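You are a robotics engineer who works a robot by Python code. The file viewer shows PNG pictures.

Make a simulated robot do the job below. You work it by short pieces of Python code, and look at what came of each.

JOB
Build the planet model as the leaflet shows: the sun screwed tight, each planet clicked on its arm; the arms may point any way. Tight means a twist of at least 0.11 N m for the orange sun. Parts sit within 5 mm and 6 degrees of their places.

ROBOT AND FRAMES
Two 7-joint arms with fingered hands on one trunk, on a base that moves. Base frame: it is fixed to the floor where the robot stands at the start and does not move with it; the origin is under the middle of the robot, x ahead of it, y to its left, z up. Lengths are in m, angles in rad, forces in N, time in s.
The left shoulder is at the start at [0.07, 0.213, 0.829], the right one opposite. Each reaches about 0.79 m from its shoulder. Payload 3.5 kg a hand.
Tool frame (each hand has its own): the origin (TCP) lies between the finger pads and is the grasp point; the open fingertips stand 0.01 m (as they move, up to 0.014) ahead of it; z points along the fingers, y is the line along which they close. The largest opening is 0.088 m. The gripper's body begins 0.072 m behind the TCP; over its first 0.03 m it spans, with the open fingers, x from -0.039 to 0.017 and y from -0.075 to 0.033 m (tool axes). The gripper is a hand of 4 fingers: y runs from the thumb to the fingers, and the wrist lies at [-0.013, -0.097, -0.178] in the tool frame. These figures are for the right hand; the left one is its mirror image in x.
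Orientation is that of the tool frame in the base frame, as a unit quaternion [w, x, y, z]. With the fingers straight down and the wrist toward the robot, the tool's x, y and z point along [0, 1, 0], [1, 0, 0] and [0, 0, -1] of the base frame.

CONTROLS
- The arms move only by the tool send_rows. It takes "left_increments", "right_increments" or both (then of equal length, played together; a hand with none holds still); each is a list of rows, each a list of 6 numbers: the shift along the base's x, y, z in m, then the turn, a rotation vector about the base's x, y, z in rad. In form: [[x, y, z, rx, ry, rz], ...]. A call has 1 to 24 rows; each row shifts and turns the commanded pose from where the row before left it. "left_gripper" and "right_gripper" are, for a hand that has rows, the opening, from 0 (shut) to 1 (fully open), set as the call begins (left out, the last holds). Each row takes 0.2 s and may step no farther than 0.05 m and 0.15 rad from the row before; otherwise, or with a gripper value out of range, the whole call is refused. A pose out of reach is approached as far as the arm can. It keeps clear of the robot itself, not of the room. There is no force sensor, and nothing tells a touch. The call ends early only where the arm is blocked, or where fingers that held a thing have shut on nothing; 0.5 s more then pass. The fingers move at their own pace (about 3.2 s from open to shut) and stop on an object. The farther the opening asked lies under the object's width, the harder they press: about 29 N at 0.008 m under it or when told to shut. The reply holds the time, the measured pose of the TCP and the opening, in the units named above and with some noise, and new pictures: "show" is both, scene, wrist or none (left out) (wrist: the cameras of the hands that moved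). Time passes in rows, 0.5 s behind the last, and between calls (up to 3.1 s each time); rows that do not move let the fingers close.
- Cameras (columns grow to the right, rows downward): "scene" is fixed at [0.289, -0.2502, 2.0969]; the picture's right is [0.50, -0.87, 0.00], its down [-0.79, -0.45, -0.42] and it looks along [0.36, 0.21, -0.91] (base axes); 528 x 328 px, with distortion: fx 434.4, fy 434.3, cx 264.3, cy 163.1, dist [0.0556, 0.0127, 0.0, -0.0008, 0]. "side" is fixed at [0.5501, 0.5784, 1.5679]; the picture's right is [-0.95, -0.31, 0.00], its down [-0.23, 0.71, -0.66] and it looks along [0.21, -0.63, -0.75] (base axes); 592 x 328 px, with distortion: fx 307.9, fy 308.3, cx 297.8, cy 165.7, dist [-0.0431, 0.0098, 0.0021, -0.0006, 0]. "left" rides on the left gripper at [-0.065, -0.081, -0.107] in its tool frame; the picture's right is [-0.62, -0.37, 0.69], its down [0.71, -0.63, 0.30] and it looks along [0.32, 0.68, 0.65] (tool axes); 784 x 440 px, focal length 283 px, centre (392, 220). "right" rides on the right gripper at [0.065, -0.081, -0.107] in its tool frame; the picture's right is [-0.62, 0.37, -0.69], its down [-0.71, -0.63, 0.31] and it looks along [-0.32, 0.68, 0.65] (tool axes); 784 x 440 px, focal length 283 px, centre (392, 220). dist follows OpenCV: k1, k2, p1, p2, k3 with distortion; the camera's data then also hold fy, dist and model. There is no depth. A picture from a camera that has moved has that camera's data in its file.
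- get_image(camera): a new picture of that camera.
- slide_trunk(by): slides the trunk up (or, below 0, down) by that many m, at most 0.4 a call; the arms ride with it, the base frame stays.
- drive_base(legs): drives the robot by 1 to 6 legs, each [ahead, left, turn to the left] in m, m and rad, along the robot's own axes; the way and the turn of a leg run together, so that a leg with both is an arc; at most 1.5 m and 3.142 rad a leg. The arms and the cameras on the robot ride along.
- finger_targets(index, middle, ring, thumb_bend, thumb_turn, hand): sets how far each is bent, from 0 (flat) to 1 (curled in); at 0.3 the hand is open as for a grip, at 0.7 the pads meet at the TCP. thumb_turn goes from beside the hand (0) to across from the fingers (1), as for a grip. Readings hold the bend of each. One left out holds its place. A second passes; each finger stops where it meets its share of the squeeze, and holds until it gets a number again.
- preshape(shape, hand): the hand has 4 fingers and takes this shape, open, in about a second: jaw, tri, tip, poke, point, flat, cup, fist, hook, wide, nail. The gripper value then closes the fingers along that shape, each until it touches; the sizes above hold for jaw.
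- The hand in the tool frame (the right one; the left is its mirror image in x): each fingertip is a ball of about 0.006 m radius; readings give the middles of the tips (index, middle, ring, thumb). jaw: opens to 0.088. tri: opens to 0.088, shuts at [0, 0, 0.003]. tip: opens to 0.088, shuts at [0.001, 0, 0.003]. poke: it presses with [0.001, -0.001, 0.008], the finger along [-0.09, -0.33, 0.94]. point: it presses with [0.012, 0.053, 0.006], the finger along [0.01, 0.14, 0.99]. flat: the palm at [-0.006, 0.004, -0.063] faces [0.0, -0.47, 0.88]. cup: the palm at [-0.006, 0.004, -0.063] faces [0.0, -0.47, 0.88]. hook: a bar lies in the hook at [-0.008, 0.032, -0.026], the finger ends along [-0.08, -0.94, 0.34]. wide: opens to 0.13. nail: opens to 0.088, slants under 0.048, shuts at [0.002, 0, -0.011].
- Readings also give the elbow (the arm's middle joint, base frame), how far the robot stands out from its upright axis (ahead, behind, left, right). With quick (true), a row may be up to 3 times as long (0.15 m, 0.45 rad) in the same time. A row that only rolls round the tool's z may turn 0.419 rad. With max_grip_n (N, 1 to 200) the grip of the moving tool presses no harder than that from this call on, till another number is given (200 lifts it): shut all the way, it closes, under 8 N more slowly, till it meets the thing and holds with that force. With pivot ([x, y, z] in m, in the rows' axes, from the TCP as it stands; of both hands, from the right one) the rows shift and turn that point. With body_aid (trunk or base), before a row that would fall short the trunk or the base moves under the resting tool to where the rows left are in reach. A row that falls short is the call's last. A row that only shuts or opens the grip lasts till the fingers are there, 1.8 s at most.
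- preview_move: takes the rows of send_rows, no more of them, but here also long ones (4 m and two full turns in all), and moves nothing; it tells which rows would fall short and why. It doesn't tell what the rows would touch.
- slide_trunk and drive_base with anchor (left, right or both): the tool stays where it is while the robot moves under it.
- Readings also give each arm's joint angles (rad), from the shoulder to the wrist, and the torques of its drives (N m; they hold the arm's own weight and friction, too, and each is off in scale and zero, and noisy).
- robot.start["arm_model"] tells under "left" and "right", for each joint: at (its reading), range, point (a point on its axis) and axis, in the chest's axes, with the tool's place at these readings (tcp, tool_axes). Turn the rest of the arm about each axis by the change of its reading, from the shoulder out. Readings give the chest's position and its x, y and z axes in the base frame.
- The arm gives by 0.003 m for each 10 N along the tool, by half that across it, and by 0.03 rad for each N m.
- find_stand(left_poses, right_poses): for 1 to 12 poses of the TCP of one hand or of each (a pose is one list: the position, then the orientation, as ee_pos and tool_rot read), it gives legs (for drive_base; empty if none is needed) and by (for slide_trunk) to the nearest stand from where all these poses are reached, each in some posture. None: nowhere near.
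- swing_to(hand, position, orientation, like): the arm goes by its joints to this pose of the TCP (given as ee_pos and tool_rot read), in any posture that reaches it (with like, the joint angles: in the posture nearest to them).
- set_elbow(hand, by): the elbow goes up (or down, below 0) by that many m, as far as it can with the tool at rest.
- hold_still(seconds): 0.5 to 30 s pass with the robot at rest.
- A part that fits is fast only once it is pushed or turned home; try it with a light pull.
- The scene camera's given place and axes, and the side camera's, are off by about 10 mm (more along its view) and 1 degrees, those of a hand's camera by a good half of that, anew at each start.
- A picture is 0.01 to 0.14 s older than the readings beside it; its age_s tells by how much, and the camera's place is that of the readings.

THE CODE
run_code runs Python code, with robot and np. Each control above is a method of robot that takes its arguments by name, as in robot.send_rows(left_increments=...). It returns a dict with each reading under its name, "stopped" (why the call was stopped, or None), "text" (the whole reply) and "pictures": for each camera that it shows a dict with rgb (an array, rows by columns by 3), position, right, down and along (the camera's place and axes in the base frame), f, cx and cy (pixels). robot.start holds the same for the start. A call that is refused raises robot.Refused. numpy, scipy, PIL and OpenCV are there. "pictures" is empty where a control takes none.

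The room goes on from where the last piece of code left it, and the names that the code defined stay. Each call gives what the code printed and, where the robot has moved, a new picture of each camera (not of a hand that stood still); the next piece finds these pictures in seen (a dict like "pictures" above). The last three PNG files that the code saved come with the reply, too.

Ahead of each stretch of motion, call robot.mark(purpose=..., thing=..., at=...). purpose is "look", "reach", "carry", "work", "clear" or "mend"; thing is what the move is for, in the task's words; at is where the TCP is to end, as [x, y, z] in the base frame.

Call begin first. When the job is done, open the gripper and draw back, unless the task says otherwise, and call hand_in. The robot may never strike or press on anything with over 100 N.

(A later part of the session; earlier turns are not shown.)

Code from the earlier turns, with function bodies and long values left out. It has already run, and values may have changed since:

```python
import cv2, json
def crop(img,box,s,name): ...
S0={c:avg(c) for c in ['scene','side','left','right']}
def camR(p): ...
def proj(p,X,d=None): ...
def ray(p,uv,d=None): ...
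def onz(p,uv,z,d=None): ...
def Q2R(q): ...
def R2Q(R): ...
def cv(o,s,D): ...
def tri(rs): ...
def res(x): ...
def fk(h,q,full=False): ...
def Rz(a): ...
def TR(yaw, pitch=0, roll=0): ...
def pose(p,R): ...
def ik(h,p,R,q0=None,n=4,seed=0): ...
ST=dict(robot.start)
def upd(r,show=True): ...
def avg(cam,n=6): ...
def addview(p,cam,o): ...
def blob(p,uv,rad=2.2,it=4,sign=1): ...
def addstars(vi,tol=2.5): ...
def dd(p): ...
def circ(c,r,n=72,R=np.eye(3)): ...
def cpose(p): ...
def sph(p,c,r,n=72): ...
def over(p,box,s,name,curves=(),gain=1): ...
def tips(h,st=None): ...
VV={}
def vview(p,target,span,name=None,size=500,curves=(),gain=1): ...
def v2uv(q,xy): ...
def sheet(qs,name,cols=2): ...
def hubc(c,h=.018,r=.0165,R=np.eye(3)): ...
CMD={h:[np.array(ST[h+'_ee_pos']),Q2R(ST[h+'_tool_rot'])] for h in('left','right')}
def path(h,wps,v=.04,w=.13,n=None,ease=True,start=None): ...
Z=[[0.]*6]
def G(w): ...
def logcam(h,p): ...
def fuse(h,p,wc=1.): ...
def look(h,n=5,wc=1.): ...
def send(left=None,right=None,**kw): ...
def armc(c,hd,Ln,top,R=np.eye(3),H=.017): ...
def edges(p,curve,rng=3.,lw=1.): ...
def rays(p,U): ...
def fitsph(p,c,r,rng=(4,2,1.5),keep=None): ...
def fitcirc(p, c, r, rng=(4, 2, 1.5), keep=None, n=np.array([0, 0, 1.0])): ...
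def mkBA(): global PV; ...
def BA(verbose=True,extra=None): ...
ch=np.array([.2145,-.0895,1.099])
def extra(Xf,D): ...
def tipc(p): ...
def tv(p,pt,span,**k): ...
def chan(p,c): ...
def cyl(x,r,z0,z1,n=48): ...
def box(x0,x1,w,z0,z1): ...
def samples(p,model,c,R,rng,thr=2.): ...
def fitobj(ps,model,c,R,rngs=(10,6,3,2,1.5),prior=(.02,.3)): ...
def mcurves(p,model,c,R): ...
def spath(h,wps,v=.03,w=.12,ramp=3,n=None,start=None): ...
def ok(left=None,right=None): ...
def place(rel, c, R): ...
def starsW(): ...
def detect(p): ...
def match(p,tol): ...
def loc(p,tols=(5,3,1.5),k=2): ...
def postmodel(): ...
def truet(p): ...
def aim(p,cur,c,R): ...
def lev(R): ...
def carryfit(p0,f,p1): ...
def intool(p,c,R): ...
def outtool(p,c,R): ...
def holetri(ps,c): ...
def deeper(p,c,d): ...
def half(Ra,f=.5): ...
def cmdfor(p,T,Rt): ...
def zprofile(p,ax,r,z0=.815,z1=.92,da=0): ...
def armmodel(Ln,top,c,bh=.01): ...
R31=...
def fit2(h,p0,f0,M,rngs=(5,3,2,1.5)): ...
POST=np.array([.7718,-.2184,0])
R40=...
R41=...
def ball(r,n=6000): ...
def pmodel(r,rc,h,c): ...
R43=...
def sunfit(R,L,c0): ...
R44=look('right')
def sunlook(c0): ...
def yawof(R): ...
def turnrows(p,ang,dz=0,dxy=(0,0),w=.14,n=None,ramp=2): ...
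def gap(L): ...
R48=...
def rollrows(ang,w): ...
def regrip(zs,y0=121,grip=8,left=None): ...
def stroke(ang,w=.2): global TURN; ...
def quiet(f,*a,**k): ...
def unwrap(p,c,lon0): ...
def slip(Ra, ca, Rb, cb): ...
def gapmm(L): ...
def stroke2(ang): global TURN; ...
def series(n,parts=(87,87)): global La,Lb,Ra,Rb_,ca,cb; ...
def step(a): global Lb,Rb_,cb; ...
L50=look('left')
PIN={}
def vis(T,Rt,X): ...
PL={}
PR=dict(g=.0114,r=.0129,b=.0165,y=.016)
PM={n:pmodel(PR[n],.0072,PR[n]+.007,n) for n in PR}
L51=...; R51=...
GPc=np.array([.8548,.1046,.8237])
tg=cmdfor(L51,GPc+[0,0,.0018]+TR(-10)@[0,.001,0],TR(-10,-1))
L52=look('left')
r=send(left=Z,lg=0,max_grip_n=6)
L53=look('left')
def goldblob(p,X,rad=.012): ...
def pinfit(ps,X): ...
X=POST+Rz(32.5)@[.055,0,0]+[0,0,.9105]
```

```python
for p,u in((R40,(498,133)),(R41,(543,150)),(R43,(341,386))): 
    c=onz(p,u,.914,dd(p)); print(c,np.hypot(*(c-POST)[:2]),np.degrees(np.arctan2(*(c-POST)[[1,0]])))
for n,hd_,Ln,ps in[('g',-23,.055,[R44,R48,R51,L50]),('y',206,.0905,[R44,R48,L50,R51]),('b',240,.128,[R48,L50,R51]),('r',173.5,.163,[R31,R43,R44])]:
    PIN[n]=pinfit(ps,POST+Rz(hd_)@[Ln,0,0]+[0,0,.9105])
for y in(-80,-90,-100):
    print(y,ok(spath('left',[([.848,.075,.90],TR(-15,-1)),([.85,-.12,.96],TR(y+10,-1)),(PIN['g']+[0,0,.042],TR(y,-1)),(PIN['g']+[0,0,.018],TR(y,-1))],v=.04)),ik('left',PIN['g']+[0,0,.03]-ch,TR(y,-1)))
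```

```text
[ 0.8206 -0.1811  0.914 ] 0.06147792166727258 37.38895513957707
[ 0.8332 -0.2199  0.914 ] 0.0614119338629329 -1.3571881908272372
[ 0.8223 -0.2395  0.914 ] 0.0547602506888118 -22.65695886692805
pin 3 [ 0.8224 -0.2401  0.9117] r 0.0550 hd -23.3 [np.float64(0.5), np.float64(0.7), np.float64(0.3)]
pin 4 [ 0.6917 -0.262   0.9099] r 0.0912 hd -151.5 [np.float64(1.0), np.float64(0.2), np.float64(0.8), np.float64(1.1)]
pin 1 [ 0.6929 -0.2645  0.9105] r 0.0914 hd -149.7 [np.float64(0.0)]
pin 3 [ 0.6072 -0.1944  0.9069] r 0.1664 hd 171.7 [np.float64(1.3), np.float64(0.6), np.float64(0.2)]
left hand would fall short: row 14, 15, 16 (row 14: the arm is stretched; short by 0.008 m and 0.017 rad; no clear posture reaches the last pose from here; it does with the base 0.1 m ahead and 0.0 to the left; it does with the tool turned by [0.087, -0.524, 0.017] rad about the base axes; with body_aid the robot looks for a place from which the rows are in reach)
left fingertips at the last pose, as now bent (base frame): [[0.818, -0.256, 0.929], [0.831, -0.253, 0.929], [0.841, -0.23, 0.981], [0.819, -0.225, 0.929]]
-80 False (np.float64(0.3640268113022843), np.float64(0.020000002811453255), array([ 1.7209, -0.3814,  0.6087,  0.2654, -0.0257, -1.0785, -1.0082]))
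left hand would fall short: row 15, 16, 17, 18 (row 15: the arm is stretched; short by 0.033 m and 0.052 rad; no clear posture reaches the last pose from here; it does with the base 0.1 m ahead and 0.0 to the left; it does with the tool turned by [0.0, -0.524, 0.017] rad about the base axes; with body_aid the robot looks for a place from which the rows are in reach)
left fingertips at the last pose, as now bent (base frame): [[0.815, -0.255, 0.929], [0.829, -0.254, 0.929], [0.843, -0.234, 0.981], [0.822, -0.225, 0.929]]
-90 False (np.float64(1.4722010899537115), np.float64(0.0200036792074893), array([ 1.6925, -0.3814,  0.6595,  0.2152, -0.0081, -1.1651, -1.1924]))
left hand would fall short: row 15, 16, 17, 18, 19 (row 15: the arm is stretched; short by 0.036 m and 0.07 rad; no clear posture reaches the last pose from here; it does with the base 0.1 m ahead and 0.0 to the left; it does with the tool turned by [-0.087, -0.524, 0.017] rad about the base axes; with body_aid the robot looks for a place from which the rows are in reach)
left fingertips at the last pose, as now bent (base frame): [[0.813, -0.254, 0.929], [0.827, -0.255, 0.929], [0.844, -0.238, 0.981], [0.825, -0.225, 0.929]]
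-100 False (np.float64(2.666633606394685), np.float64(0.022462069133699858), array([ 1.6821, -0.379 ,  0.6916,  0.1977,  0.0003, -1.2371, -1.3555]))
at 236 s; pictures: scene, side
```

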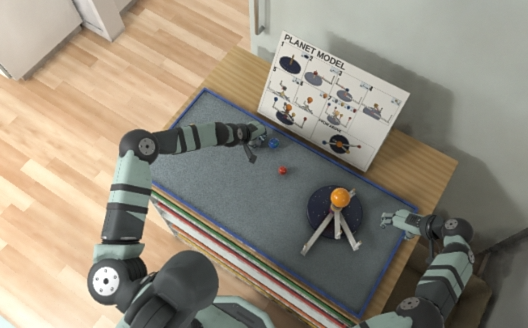

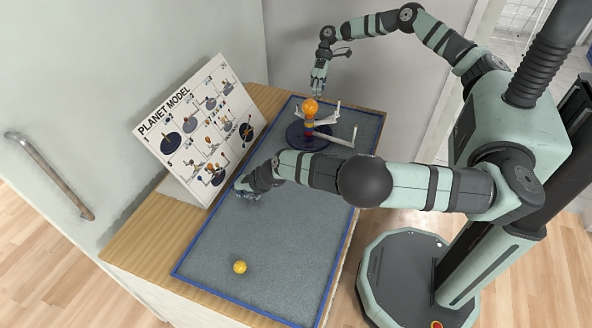

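```python
PIN['b']=POST+Rz(240)@[.128,0,0]+[0,0,.9105]; PIN['r']=POST+Rz(173)@[.163,0,0]+[0,0,.9105]
for d in([0,-.12,0],[.01,-.15,0]):
    c2=ch+d; print(d)
    for n,p,y in[('gpin',PIN['g']+[0,0,.03],-95),('gpin',PIN['g']+[0,0,.03],-85),('ypin',PIN['y']+[0,0,.03],-45),('bpin',PIN['b']+[0,0,.03],-45),('rpin',PIN['r']+[0,0,.03],-35),('yp',PL['y'][0],20),('bp',PL['b'][0],-10),('rp',PL['r'][0],-20)]:
        e,m,q=ik('left',p-c2,TR(y,-1)); print('  ',n,y,round(e,3),round(m,2),q.round(2))
    print('  right',ik('right',CMD['right'][0]-c2,CMD['right'][1]))
# the cardboard box and the cabinet's foot
for z in(0,.25,.4): print(z,[onz(S0['right'],u,z,dd(S0['right'])).round(2) for u in[(212,362),(280,405),(330,418)]],onz(S0['scene'],(385,300),z,dd(S0['scene'])).round(2))
crop(S0['right']['rgb'],(130,260,430,440),3,'a.png')
```

```text
[0, -0.12, 0]
   gpin -95 0.001 0.34 [ 1.83 -0.07  0.69  0.6  -0.03 -1.2  -1.39]
   gpin -85 0.001 0.41 [ 1.9   0.01  0.84  0.8   0.29 -0.97 -1.51]
   ypin -45 0.0 0.5 [ 1.91  0.31  1.43  1.81  0.97  0.15 -0.82]
   bpin -45 0.0 0.48 [ 1.89  0.08  1.44  1.55  0.97  0.12 -0.84]
   rpin -35 0.002 0.21 [ 2.17  0.44  1.27  2.31  0.98  0.25 -0.31]
   yp 20 0.0 0.74 [ 1.71  1.12  1.16  1.15  0.73  0.1  -1.15]
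   bp -10 0.0 0.89 [ 1.77  0.62  0.97  1.17  0.57 -0.03 -1.06]
   rp -20 0.0 0.63 [ 1.52  0.78  1.49  1.54  0.83  0.27 -1.26]
  right (np.float64(1.3561648498298825e-10), np.float64(0.4999999998872483), array([ 1.9929,  0.2961, -0.0387,  1.1022, -0.9661, -0.7697, -1.029 ]))
[0.01, -0.15, 0]
   gpin -95 0.0 0.46 [ 1.91  0.06  0.77  0.81  0.17 -1.11 -1.59]
   gpin -85 0.0 0.53 [ 1.94  0.13  0.9   0.95  0.38 -0.91 -1.61]
   ypin -45 0.0 0.5 [ 1.92  0.42  1.42  1.92  0.97  0.15 -0.82]
   bpin -45 0.0 0.5 [ 1.9   0.18  1.43  1.69  0.97  0.14 -0.81]
   rpin -35 0.002 0.12 [ 2.2   0.55  1.25  2.4   0.97  0.25 -0.33]
   yp 20 0.0 0.82 [ 1.8   1.12  0.97  1.1   0.65 -0.01 -1.15]
   bp -10 0.0 0.82 [ 1.71  0.73  1.12  1.18  0.65 -0.   -1.2 ]
   rp -20 0.0 0.65 [ 1.51  0.87  1.5   1.58  0.82  0.25 -1.31]
  right (np.float64(4.4468229945672704e-14), np.float64(0.4999999999999609), array([ 2.0416,  0.2115, -0.0835,  1.211 , -0.9661, -0.6654, -1.0244]))
0 [array([ 0.54, -0.51,  0.  ]), array([ 0.55, -0.81,  0.  ]), array([ 0.6 , -1.05,  0.  ])] [ 0.81 -0.59 -0.  ]
0.25 [array([ 0.52, -0.45,  0.25]), array([ 0.52, -0.69,  0.25]), array([ 0.56, -0.88,  0.25])] [ 0.75 -0.55  0.25]
0.4 [array([ 0.5 , -0.42,  0.4 ]), array([ 0.5 , -0.62,  0.4 ]), array([ 0.54, -0.77,  0.4 ])] [ 0.71 -0.52  0.4 ]
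at 236 s; pictures: a.png
```

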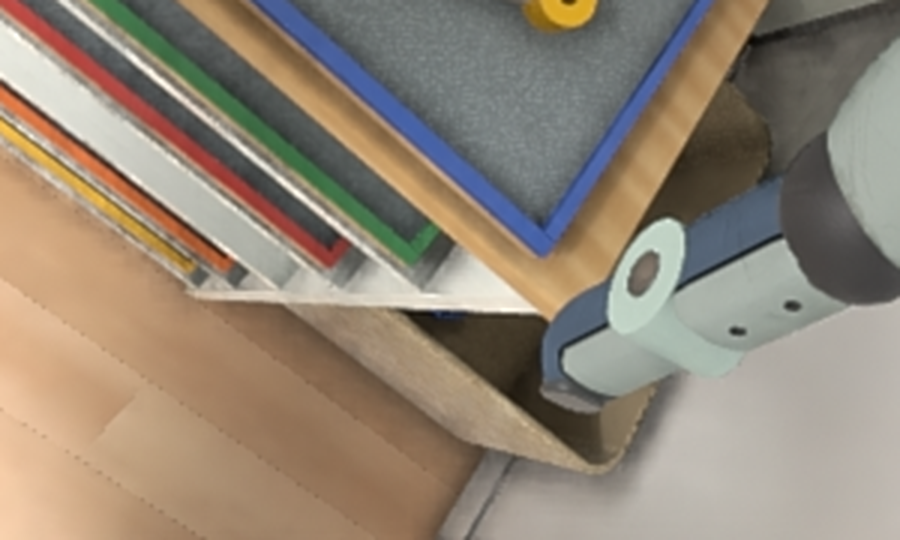

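```python
def hold(p,n,rel):
    T,Rt=truet(p); c0=T+Rt@rel; c,uv,r_,e=fitsph(p,c0,PR[n],rng=(4,2,1.5)); t,v=ray(p,uv,dd(p)); c=t+v*np.linalg.norm(c0-t); print('held',uv,'r %.4f e %.2f'%(r_,e),Rt.T@(c-T),c); return c,Rt.T@(c-T)
relp=np.array([-.0007,-.0003,.0014]); _,relp=hold(L53,'g',relp)
robot.mark(purpose='carry',thing='grey planet',at=[PIN['g'][0],PIN['g'][1],.931])
r=send(left=spath('left',[(CMD['left'][0]+[0,0,.018],None)],v=.009,ramp=2)); print(r['left_fingertips'])
L54=look('left'); c54,rel2=hold(L54,'g',relp)
if np.linalg.norm(rel2-relp)<.0015:
    r=send(left=spath('left',[([.852,.095,.90],TR(-18,-1))],v=.018,ramp=2))
    r=upd(robot.drive_base(legs=[[0,-.13,0]],anchor='right')); print(r['chest position'],r['robot x, y, heading'],r['left_fingertips'])
    CMD['left']=[np.array(ST['left_ee_pos']),Q2R(ST['left_tool_rot'])]; ch=np.array(r['chest position'])
    print('right err',ST['right_ee_pos']-CMD['right'][0])
    L54=look('left'); R54=look('right',wc=.3); loc(L54); loc(R54); c54,rel2=hold(L54,'g',relp)
    tg=aim(L54,(c54,np.eye(3)),PIN['g']+[0,0,.007+.019+.016],Rz(-92-yawof(CMD['left'][1])))
    rows=spath('left',[([.853,-.08,.945],TR(-45,-1)),([.84,-.185,.965],TR(-82,-1)),tg],v=.025,w=.12); print(len(rows))
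    if r['stopped'] is None and np.linalg.norm(rel2-relp)<.002 and ok(rows):
        r=send(left=rows); print(r['left_fingertips'])
        L55=look('left'); R55=look('right',wc=.3); loc(L55); loc(R55); c55,rel2=hold(L55,'g',relp)
        sheet([vview(p,PIN['g']+[0,0,.022],.07,size=650,gain=gn,curves=[np.array([PIN['g']+[0,0,-.02],PIN['g']+[0,0,.06]]),c55]) for p,gn in((L55,1.7),(R55,1.1))],'a.png')
```

```text
held [403.1616 266.0798] r 0.0119 e 0.28 [-0.0008 -0.0002  0.0014] [0.8546 0.1045 0.8243]
left t 237.7 [0.855, 0.1036, 0.8425] err mm [-0.9 -0.9  0.5] deg [-0.01 -0.15  0.25] open 0.0185 q [1.972, 0.475, 0.705, 1.422, 0.48, 0.049, -0.716] tq [15.93, -1.99, 5.08, -2.97, -0.63, 0.38, 0.12]
[[-0.0067, 0.0137, 0.003], [0.0077, 0.0126, 0.0021], [0.0205, -0.0035, -0.0542], [0.0007, -0.0162, 0.0016]]
held [404.0287 265.9228] r 0.0117 e 0.51 [-0.0012 -0.0003  0.0017] [0.8545 0.103  0.8409]
left t 239.1 [0.8491, 0.0944, 0.9042] err mm [-2.9 -0.6  4.2] deg [-0.03 -0.14  0.34] open 0.0185 q [2.096, 0.506, 0.733, 1.452, 0.515, -0.089, -0.82] tq [15.4, -2.63, 5.15, -3.67, -0.77, 0.17, 0.02]
t 242.3 stopped None
left [0.8504, -0.033, 0.9032] [-17.5  -1.1  -0.1] open 0.0187 q [2.096, 0.506, 0.733, 1.452, 0.515, -0.089, -0.819]
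right [0.7791, -0.3883, 0.8855] [85.4 -4.8  0.5] open 0.0492 q [2.053, 0.435, 0.311, 1.246, -0.401, -0.894, -1.398]
[0.2149, -0.2189, 1.099] [0.2086, -0.2142, -0.007] [[-0.0082, 0.0139, 0.0028], [0.0077, 0.0126, 0.0021], [0.0205, -0.0035, -0.0542], [0.0007, -0.0162, 0.0016]]
right err [-0.0009  0.0017  0.0055]
loc left 23 med px 0.11 [ 1.1  0.6 -0.7 -5.2  0.1 -1.1]
loc right 34 med px 0.11 [-1.   0.8  0.2 -0.1 -0.1 -1.8]
held [402.9267 265.1825] r 0.0115 e 0.34 [-0.0011  0.0002  0.0012] [ 0.8485 -0.0334  0.9013]
14
left t 246.4 [0.8274, -0.2399, 0.9559] err mm [2.1 0.7 0.4] deg [-0.07  0.02 -0.06] open 0.0176 q [1.902, -0.012, 0.728, 0.693, 0.065, -1.145, -1.431] tq [18.47, 1.03, 3.13, -4.21, -0.72, 0.05, 0.04]
[[-0.0082, 0.0139, 0.0028], [0.0079, 0.0117, 0.0032], [0.0205, -0.0035, -0.0542], [0.0007, -0.0162, 0.0016]]
loc left 33 med px 0.07 [ 1.4  0.4 -0.7 -5.3 -0.3 -4.4]
loc right 30 med px 0.11 [-1.   0.9 -0.  -0.2 -0.8 -0.9]
held [403.0848 265.27  ] r 0.0115 e 0.34 [-0.0011  0.0001  0.0013] [ 0.8253 -0.2386  0.9536]
at 246 s; pictures: scene, left, side, a.png
```

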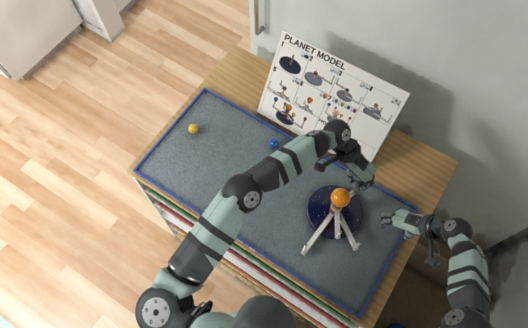

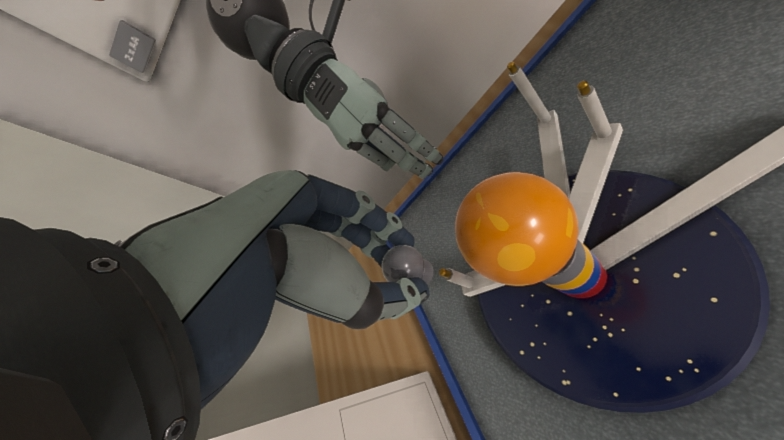

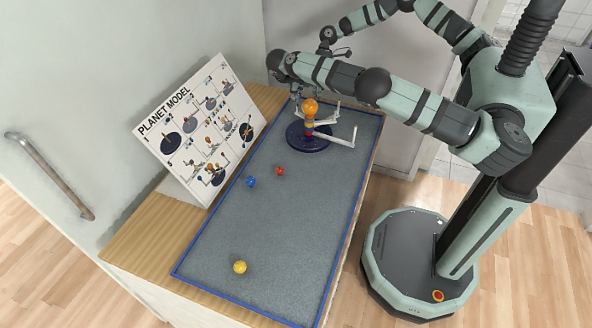

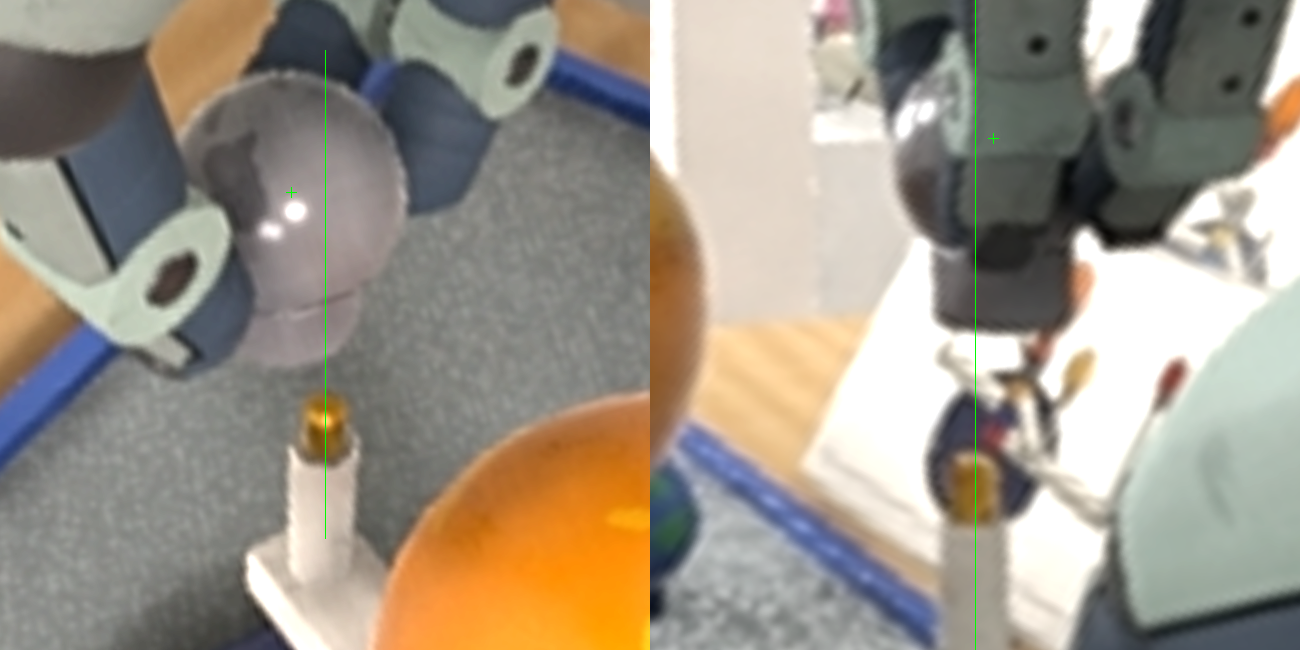

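```python
def plook(n,span=.05,dz=.012,wr=.3):
    L=look('left',8); R=look('right',8,wc=wr); loc(L); loc(R); X=PIN[n]
    qs=[vview(p,X+[0,0,dz],span,size=650,gain=gn,curves=[np.array([X+[0,0,-.02],X+[0,0,-.004]]),np.array([X+[0,0,.025],X+[0,0,.06]])]) for p,gn in((L,1.7),(R,1.1))]; sheet(qs,'a.png'); print('TCP',truet(L)[0]); return L,R
def off2(a,b,span=.05):  # sideways offsets in px of the two panels -> offset in x, y
    A=np.array([q['right'][:2] for q in VV['a.png']]); d=np.linalg.solve(A,np.array([a,b])*span/650); print('offset mm',d*1000); return np.r_[d,0]
d=off2(-32,30,.07)
r=send(left=path('left',[(CMD['left'][0]-d+[0,0,-.0125],None)],n=4)); print(r['left_fingertips'])
L56,R56=plook('g'); hold(L56,'g',relp)
```

```text
offset mm [3.8091 0.4379]
left t 247.5 [0.8215, -0.2405, 0.942] err mm [ 0.   0.6 -1. ] deg [-0.07  0.02 -0.06] open 0.0168 q [1.906, 0.005, 0.726, 0.761, 0.059, -1.089, -1.435] tq [17.42, 0.37, 3.1, -5.14, -0.82, 0.09, 0.0]
[[-0.0082, 0.0139, 0.0028], [0.0079, 0.0117, 0.0032], [0.0205, -0.0035, -0.0542], [0.0007, -0.0162, 0.0016]]
loc left 33 med px 0.09 [ 0.5 -1.1 -0.6 -6.  -0.2 -3.6]
loc right 31 med px 0.11 [-1.   0.9  0.  -0.4 -0.9 -0.8]
TCP [ 0.821  -0.2403  0.9426]
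held [402.6145 265.3528] r 0.0113 e 0.38 [-0.0009  0.0002  0.0011] [ 0.8201 -0.2405  0.9415]
at 248 s; pictures: scene, left, side, a.png
```

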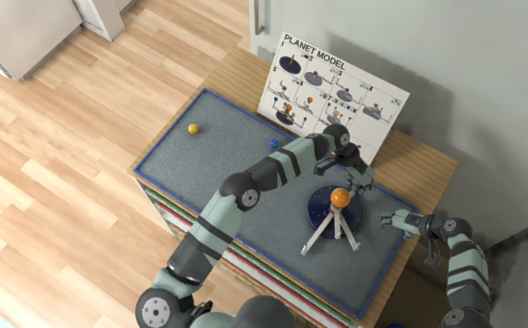

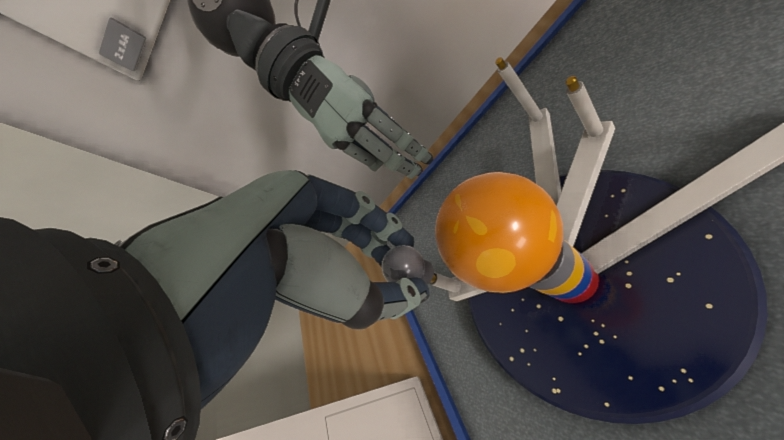

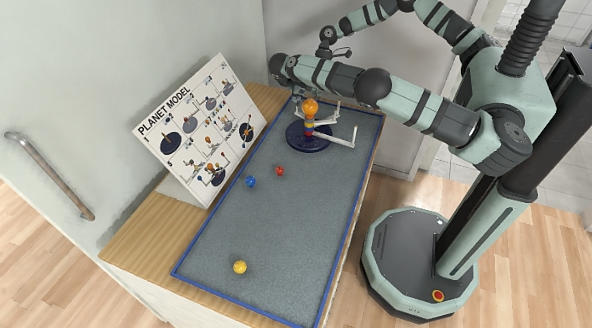

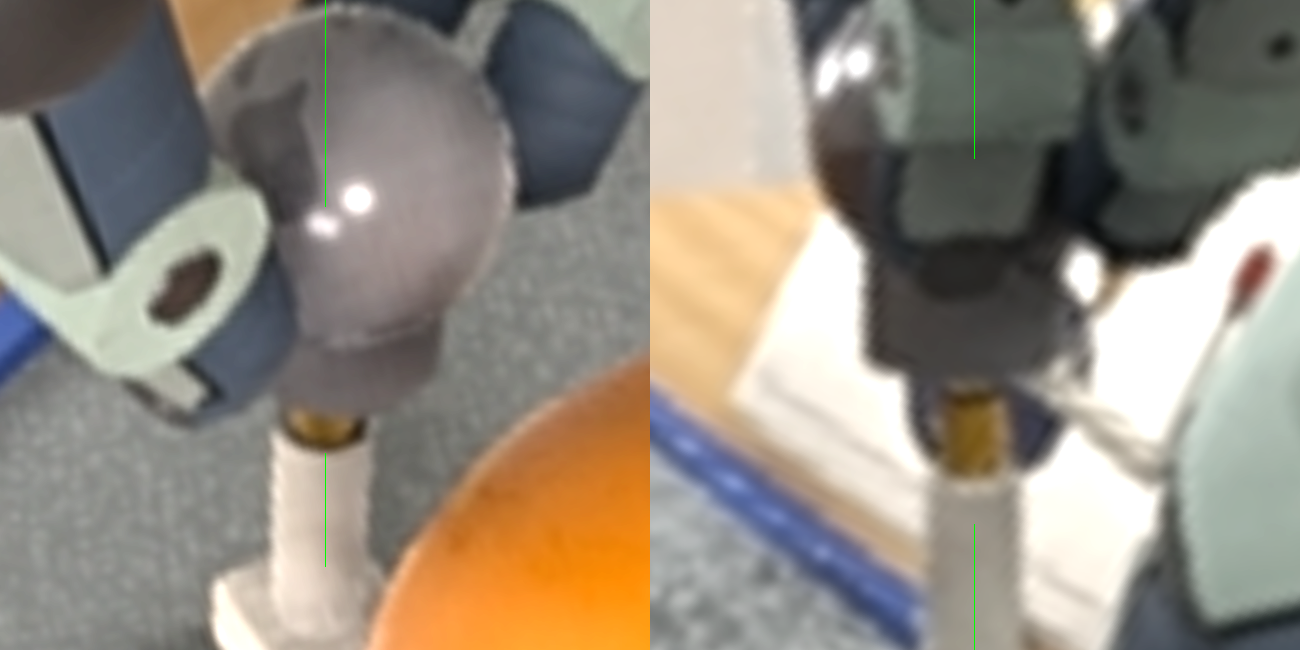

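```python
d=off2(21,-15)
r=send(left=path('left',[(CMD['left'][0]-d*.9+[0,0,-.001],None)],n=2,ease=False)); print(r['left_fingertips'])
L57,R57=plook('g'); hold(L57,'g',relp)
```

```text
offset mm [-1.5683 -0.5822]
left t 248.0 [0.822, -0.2408, 0.9421] err mm [-0.9 -0.2  0.1] deg [-0.07  0.02 -0.06] open 0.0168 q [1.899, 0.002, 0.724, 0.749, 0.058, -1.098, -1.435] tq [17.93, 0.21, 3.04, -4.9, -0.84, -0.02, -0.02]
[[-0.0082, 0.0139, 0.0028], [0.0079, 0.0117, 0.0032], [0.0205, -0.0035, -0.0542], [0.0007, -0.0162, 0.0016]]
loc left 32 med px 0.09 [ 1.  -0.  -0.8 -2.9 -0.3 -5.6]
loc right 32 med px 0.11 [-1.   0.9 -0.1 -0.2 -0.7 -0.8]
TCP [ 0.8223 -0.2393  0.9416]
held [402.7272 265.3454] r 0.0114 e 0.43 [-0.001   0.0002  0.0012] [ 0.8213 -0.2395  0.9404]
at 248 s; pictures: scene, side, a.png
```

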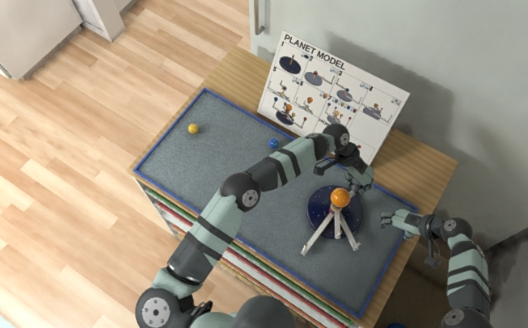

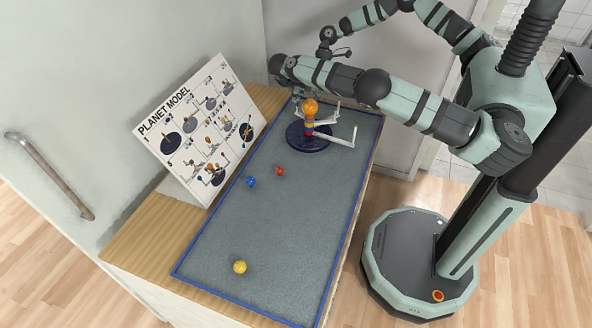

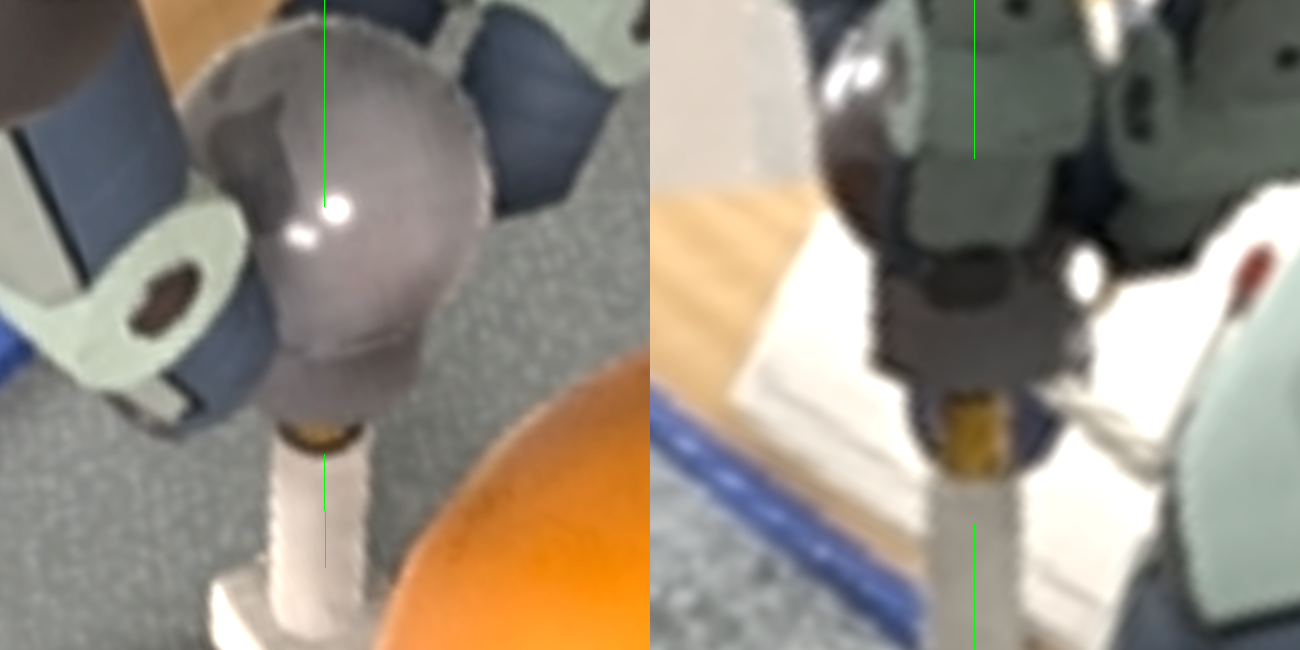

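```python
robot.mark(purpose='work',thing='grey planet',at=[PIN['g'][0],PIN['g'][1],.931])
r=send(left=[[.0005,-.0001,-.001,0,0,0],[.0001,0,-.002,0,0,0],[0,0,-.002,0,0,0]]); print(r['left_fingertips'])
L58,R58=plook('g'); hold(L58,'g',relp)
```

```text
left t 248.9 [0.8231, -0.2413, 0.9355] err mm [-0.4 -0.6 -1.5] deg [-0.07  0.02 -0.06] open 0.0168 q [1.885, -0.003, 0.721, 0.737, 0.054, -1.094, -1.438] tq [18.2, 0.04, 3.16, -5.01, -0.86, 0.12, 0.02]
[[-0.0082, 0.0139, 0.0028], [0.0079, 0.0117, 0.0032], [0.0205, -0.0035, -0.0542], [0.0007, -0.0162, 0.0016]]
loc left 33 med px 0.09 [ 1.3 -0.2 -0.8 -4.9 -0.2 -4.9]
loc right 32 med px 0.10 [-1.   0.9 -0.1 -0.2 -0.6 -0.8]
TCP [ 0.8231 -0.2399  0.9357]
held [402.7455 265.3137] r 0.0114 e 0.41 [-0.001   0.0002  0.0012] [ 0.8221 -0.2401  0.9345]
at 249 s; pictures: scene, left, side, a.png
```

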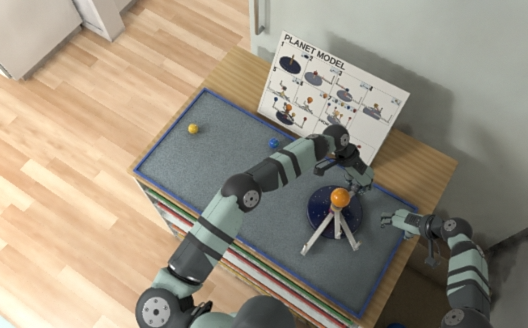

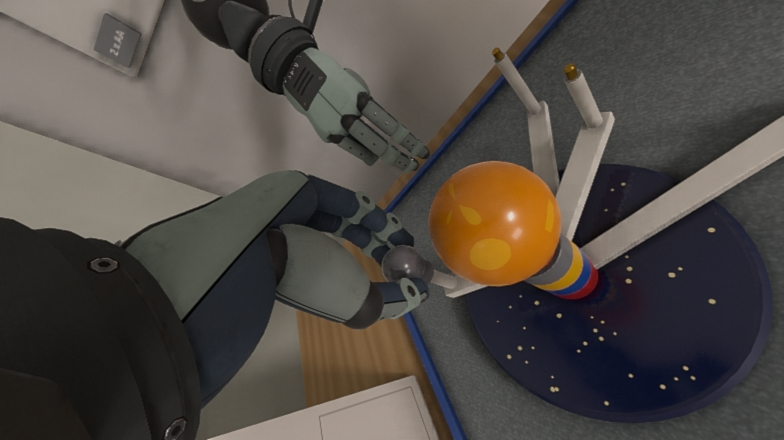

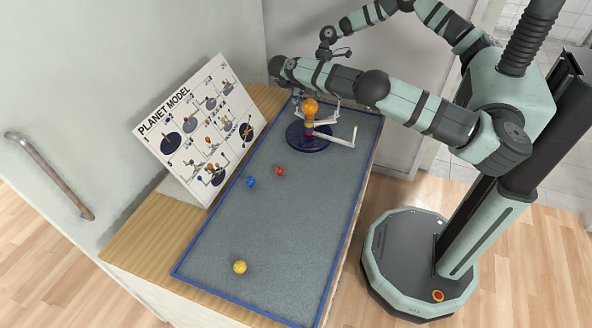

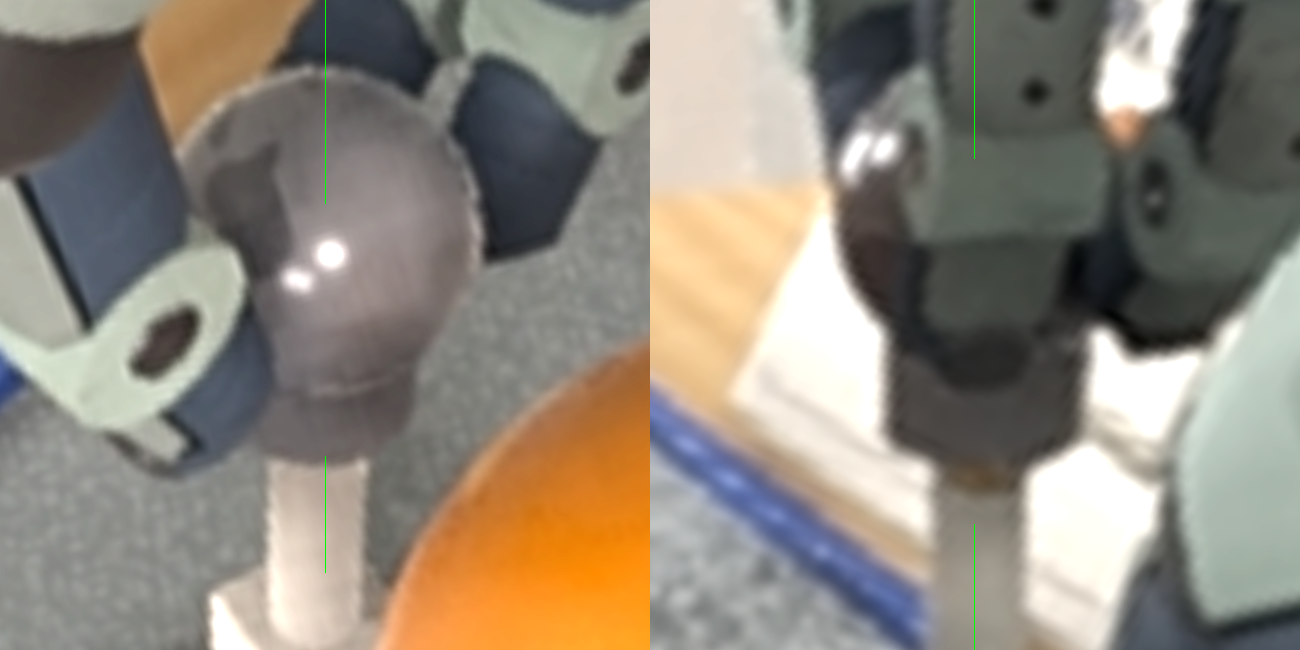

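```python
r=send(left=[[0,0,-.0015,0,0,0]]*3); print(r['left_fingertips'])
L59,R59=plook('g'); hold(L59,'g',relp)
```

```text
left t 250.0 [0.8239, -0.2398, 0.9332] err mm [0.4 0.9 0.7] deg [-0.07  0.02 -0.06] open 0.0168 q [1.881, 0.0, 0.719, 0.742, 0.051, -1.087, -1.442] tq [17.23, 0.61, 2.81, -4.33, -0.56, -0.1, 0.03]
[[-0.0082, 0.0139, 0.0028], [0.0079, 0.0117, 0.0032], [0.0205, -0.0035, -0.0542], [0.0007, -0.0162, 0.0016]]
loc left 32 med px 0.08 [ 1.6 -0.7 -0.5 -6.7 -0.3 -2.2]
loc right 31 med px 0.11 [-1.   0.9 -0.2 -0.3 -0.7 -0.9]
TCP [ 0.823  -0.2391  0.9322]
held [402.5381 265.4146] r 0.0115 e 0.39 [-0.0009  0.0002  0.0011] [ 0.8222 -0.2393  0.9311]
at 250 s; pictures: scene, left, side, a.png
```

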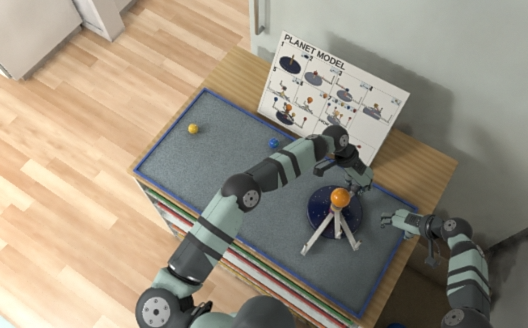

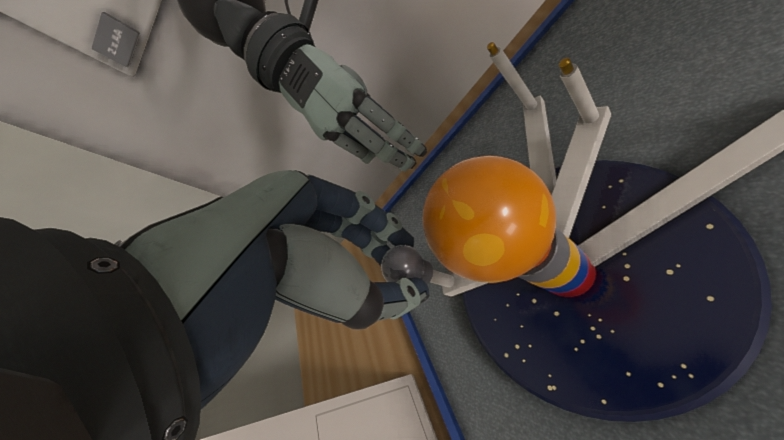

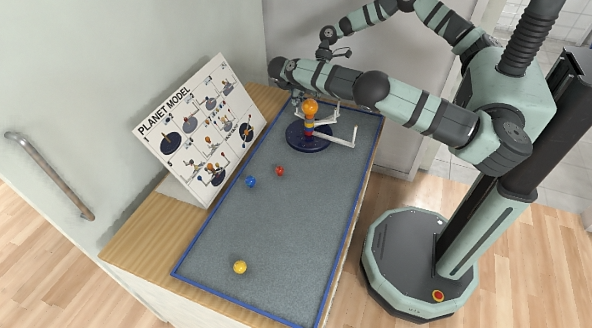

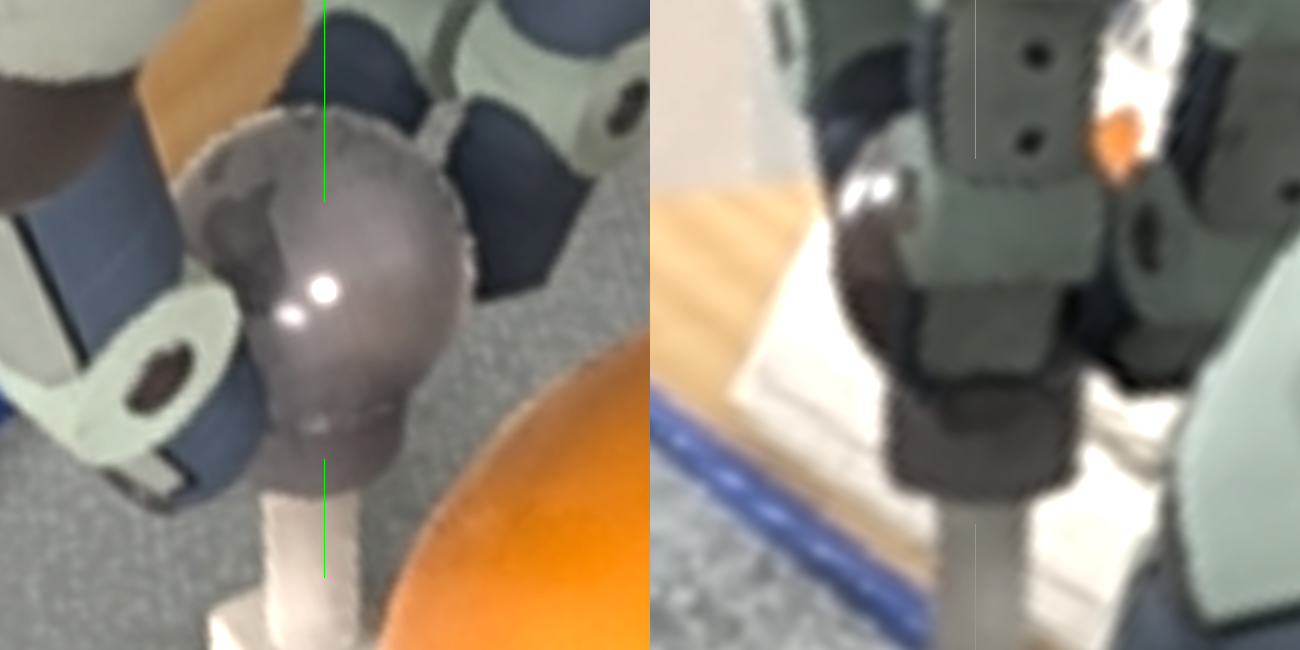

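```python
r=send(left=Z+[[0,0,-.00125,0,0,0]]*2,lg=0,max_grip_n=12); print(r['left_fingertips'])
L60,R60=plook('g'); hold(L60,'g',relp)
def force(h,tq0):
    T,Rt,pts,axs=fk(h,ST[h+'_joint angles'],True); J=np.cross(axs,T-pts); w=1/np.array([.7,.45,.25,.35,.1,.1,.04])
    return np.linalg.lstsq(np.r_[J*w[:,None],np.eye(3)/8],np.r_[(np.array(ST[h+'_joint torques'])-tq0)*w,0,0,0],rcond=None)[0].round(1)
tq0=np.array([17.9,.25,3.1,-5.0,-.84,.06,0]); print('force by hand',force('left',tq0))
```

```text
left t 251.0 [0.8234, -0.2414, 0.9311] err mm [-0.1 -0.7  1.1] deg [-0.07 -0.1  -0.06] open 0.0145 q [1.878, 0.0, 0.717, 0.74, 0.049, -1.086, -1.442] tq [16.25, 0.15, 2.68, -2.85, -0.32, -0.34, 0.09]
[[-0.0067, 0.0132, 0.0026], [0.0079, 0.0117, 0.0032], [0.0205, -0.0035, -0.0542], [0.0001, -0.0153, 0.0024]]
loc left 33 med px 0.07 [ 0.9 -0.2 -1.  -6.5 -0.3 -4. ]
loc right 30 med px 0.11 [-1.   0.9  0.1 -0.3 -0.7 -1. ]
TCP [ 0.8237 -0.2393  0.9309]
held [401.5765 264.839 ] r 0.0111 e 0.36 [-0.0007  0.0006  0.0007] [ 0.823  -0.2399  0.9303]
force by hand [-2.4  0.5 -3.6]
at 251 s; pictures: scene, side, a.png
```

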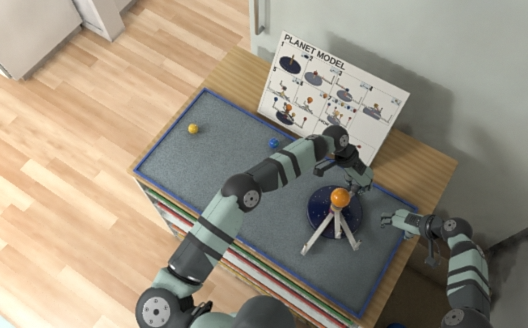

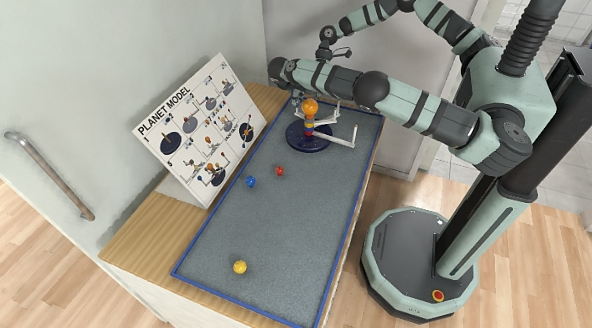

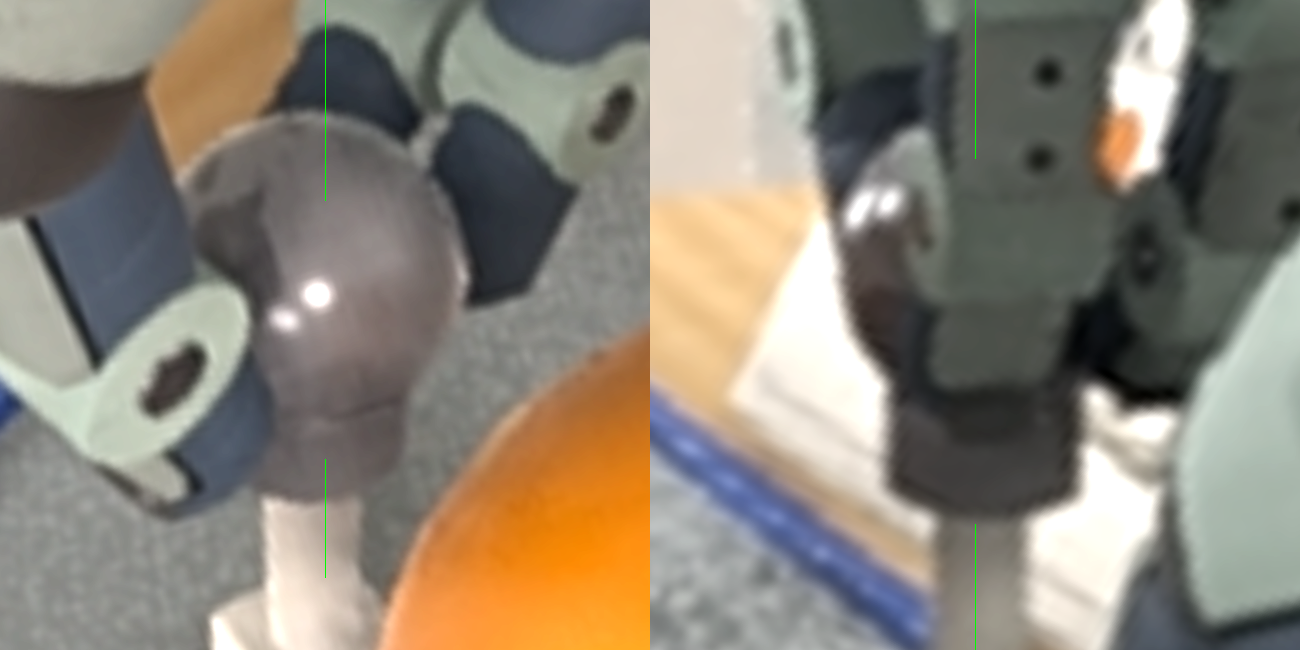

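```python
r=send(left=[[0,0,.003,0,0,0],[0,0,.002,0,0,0],[0,0,.001,0,0,0]],lg=0,max_grip_n=6); print(r['left_fingertips'])
L61,R61=plook('g'); hold(L61,'g',relp); print('force by hand',force('left',tq0))
sheet([vview(p,PIN['g']+[0,0,-.003],.06,size=340,gain=1.2,curves=[circ(PIN['g'],.004),circ(PIN['g']-[0,0,.0245],.004)]) for p in(R58,R59,R60,R61)],'b.png',4)
```

```text
left t 252.0 [0.8235, -0.2412, 0.9362] err mm [ 0.  -0.5  0.2] deg [ 0.05  0.01 -0.06] open 0.0153 q [1.885, -0.002, 0.719, 0.74, 0.051, -1.093, -1.436] tq [19.29, 1.37, 3.76, -5.43, -0.99, 0.4, -0.01]
[[-0.0067, 0.0132, 0.0026], [0.0069, 0.0121, 0.0027], [0.0205, -0.0035, -0.0542], [0.0002, -0.0159, 0.0023]]
loc left 32 med px 0.07 [ 1.9 -0.4 -0.1 -5.7 -0.3 -3.6]
loc right 31 med px 0.10 [-1.   0.8 -0.3 -0.3 -0.2 -0.6]
TCP [ 0.8227 -0.2395  0.9345]
held [403.6098 265.24  ] r 0.0110 e 0.45 [-0.0013  0.      0.0015] [ 0.8214 -0.2396  0.9331]
force by hand [ 1.4 -0.1  2.1]
at 252 s; pictures: scene, left, side, a.png, b.png
```

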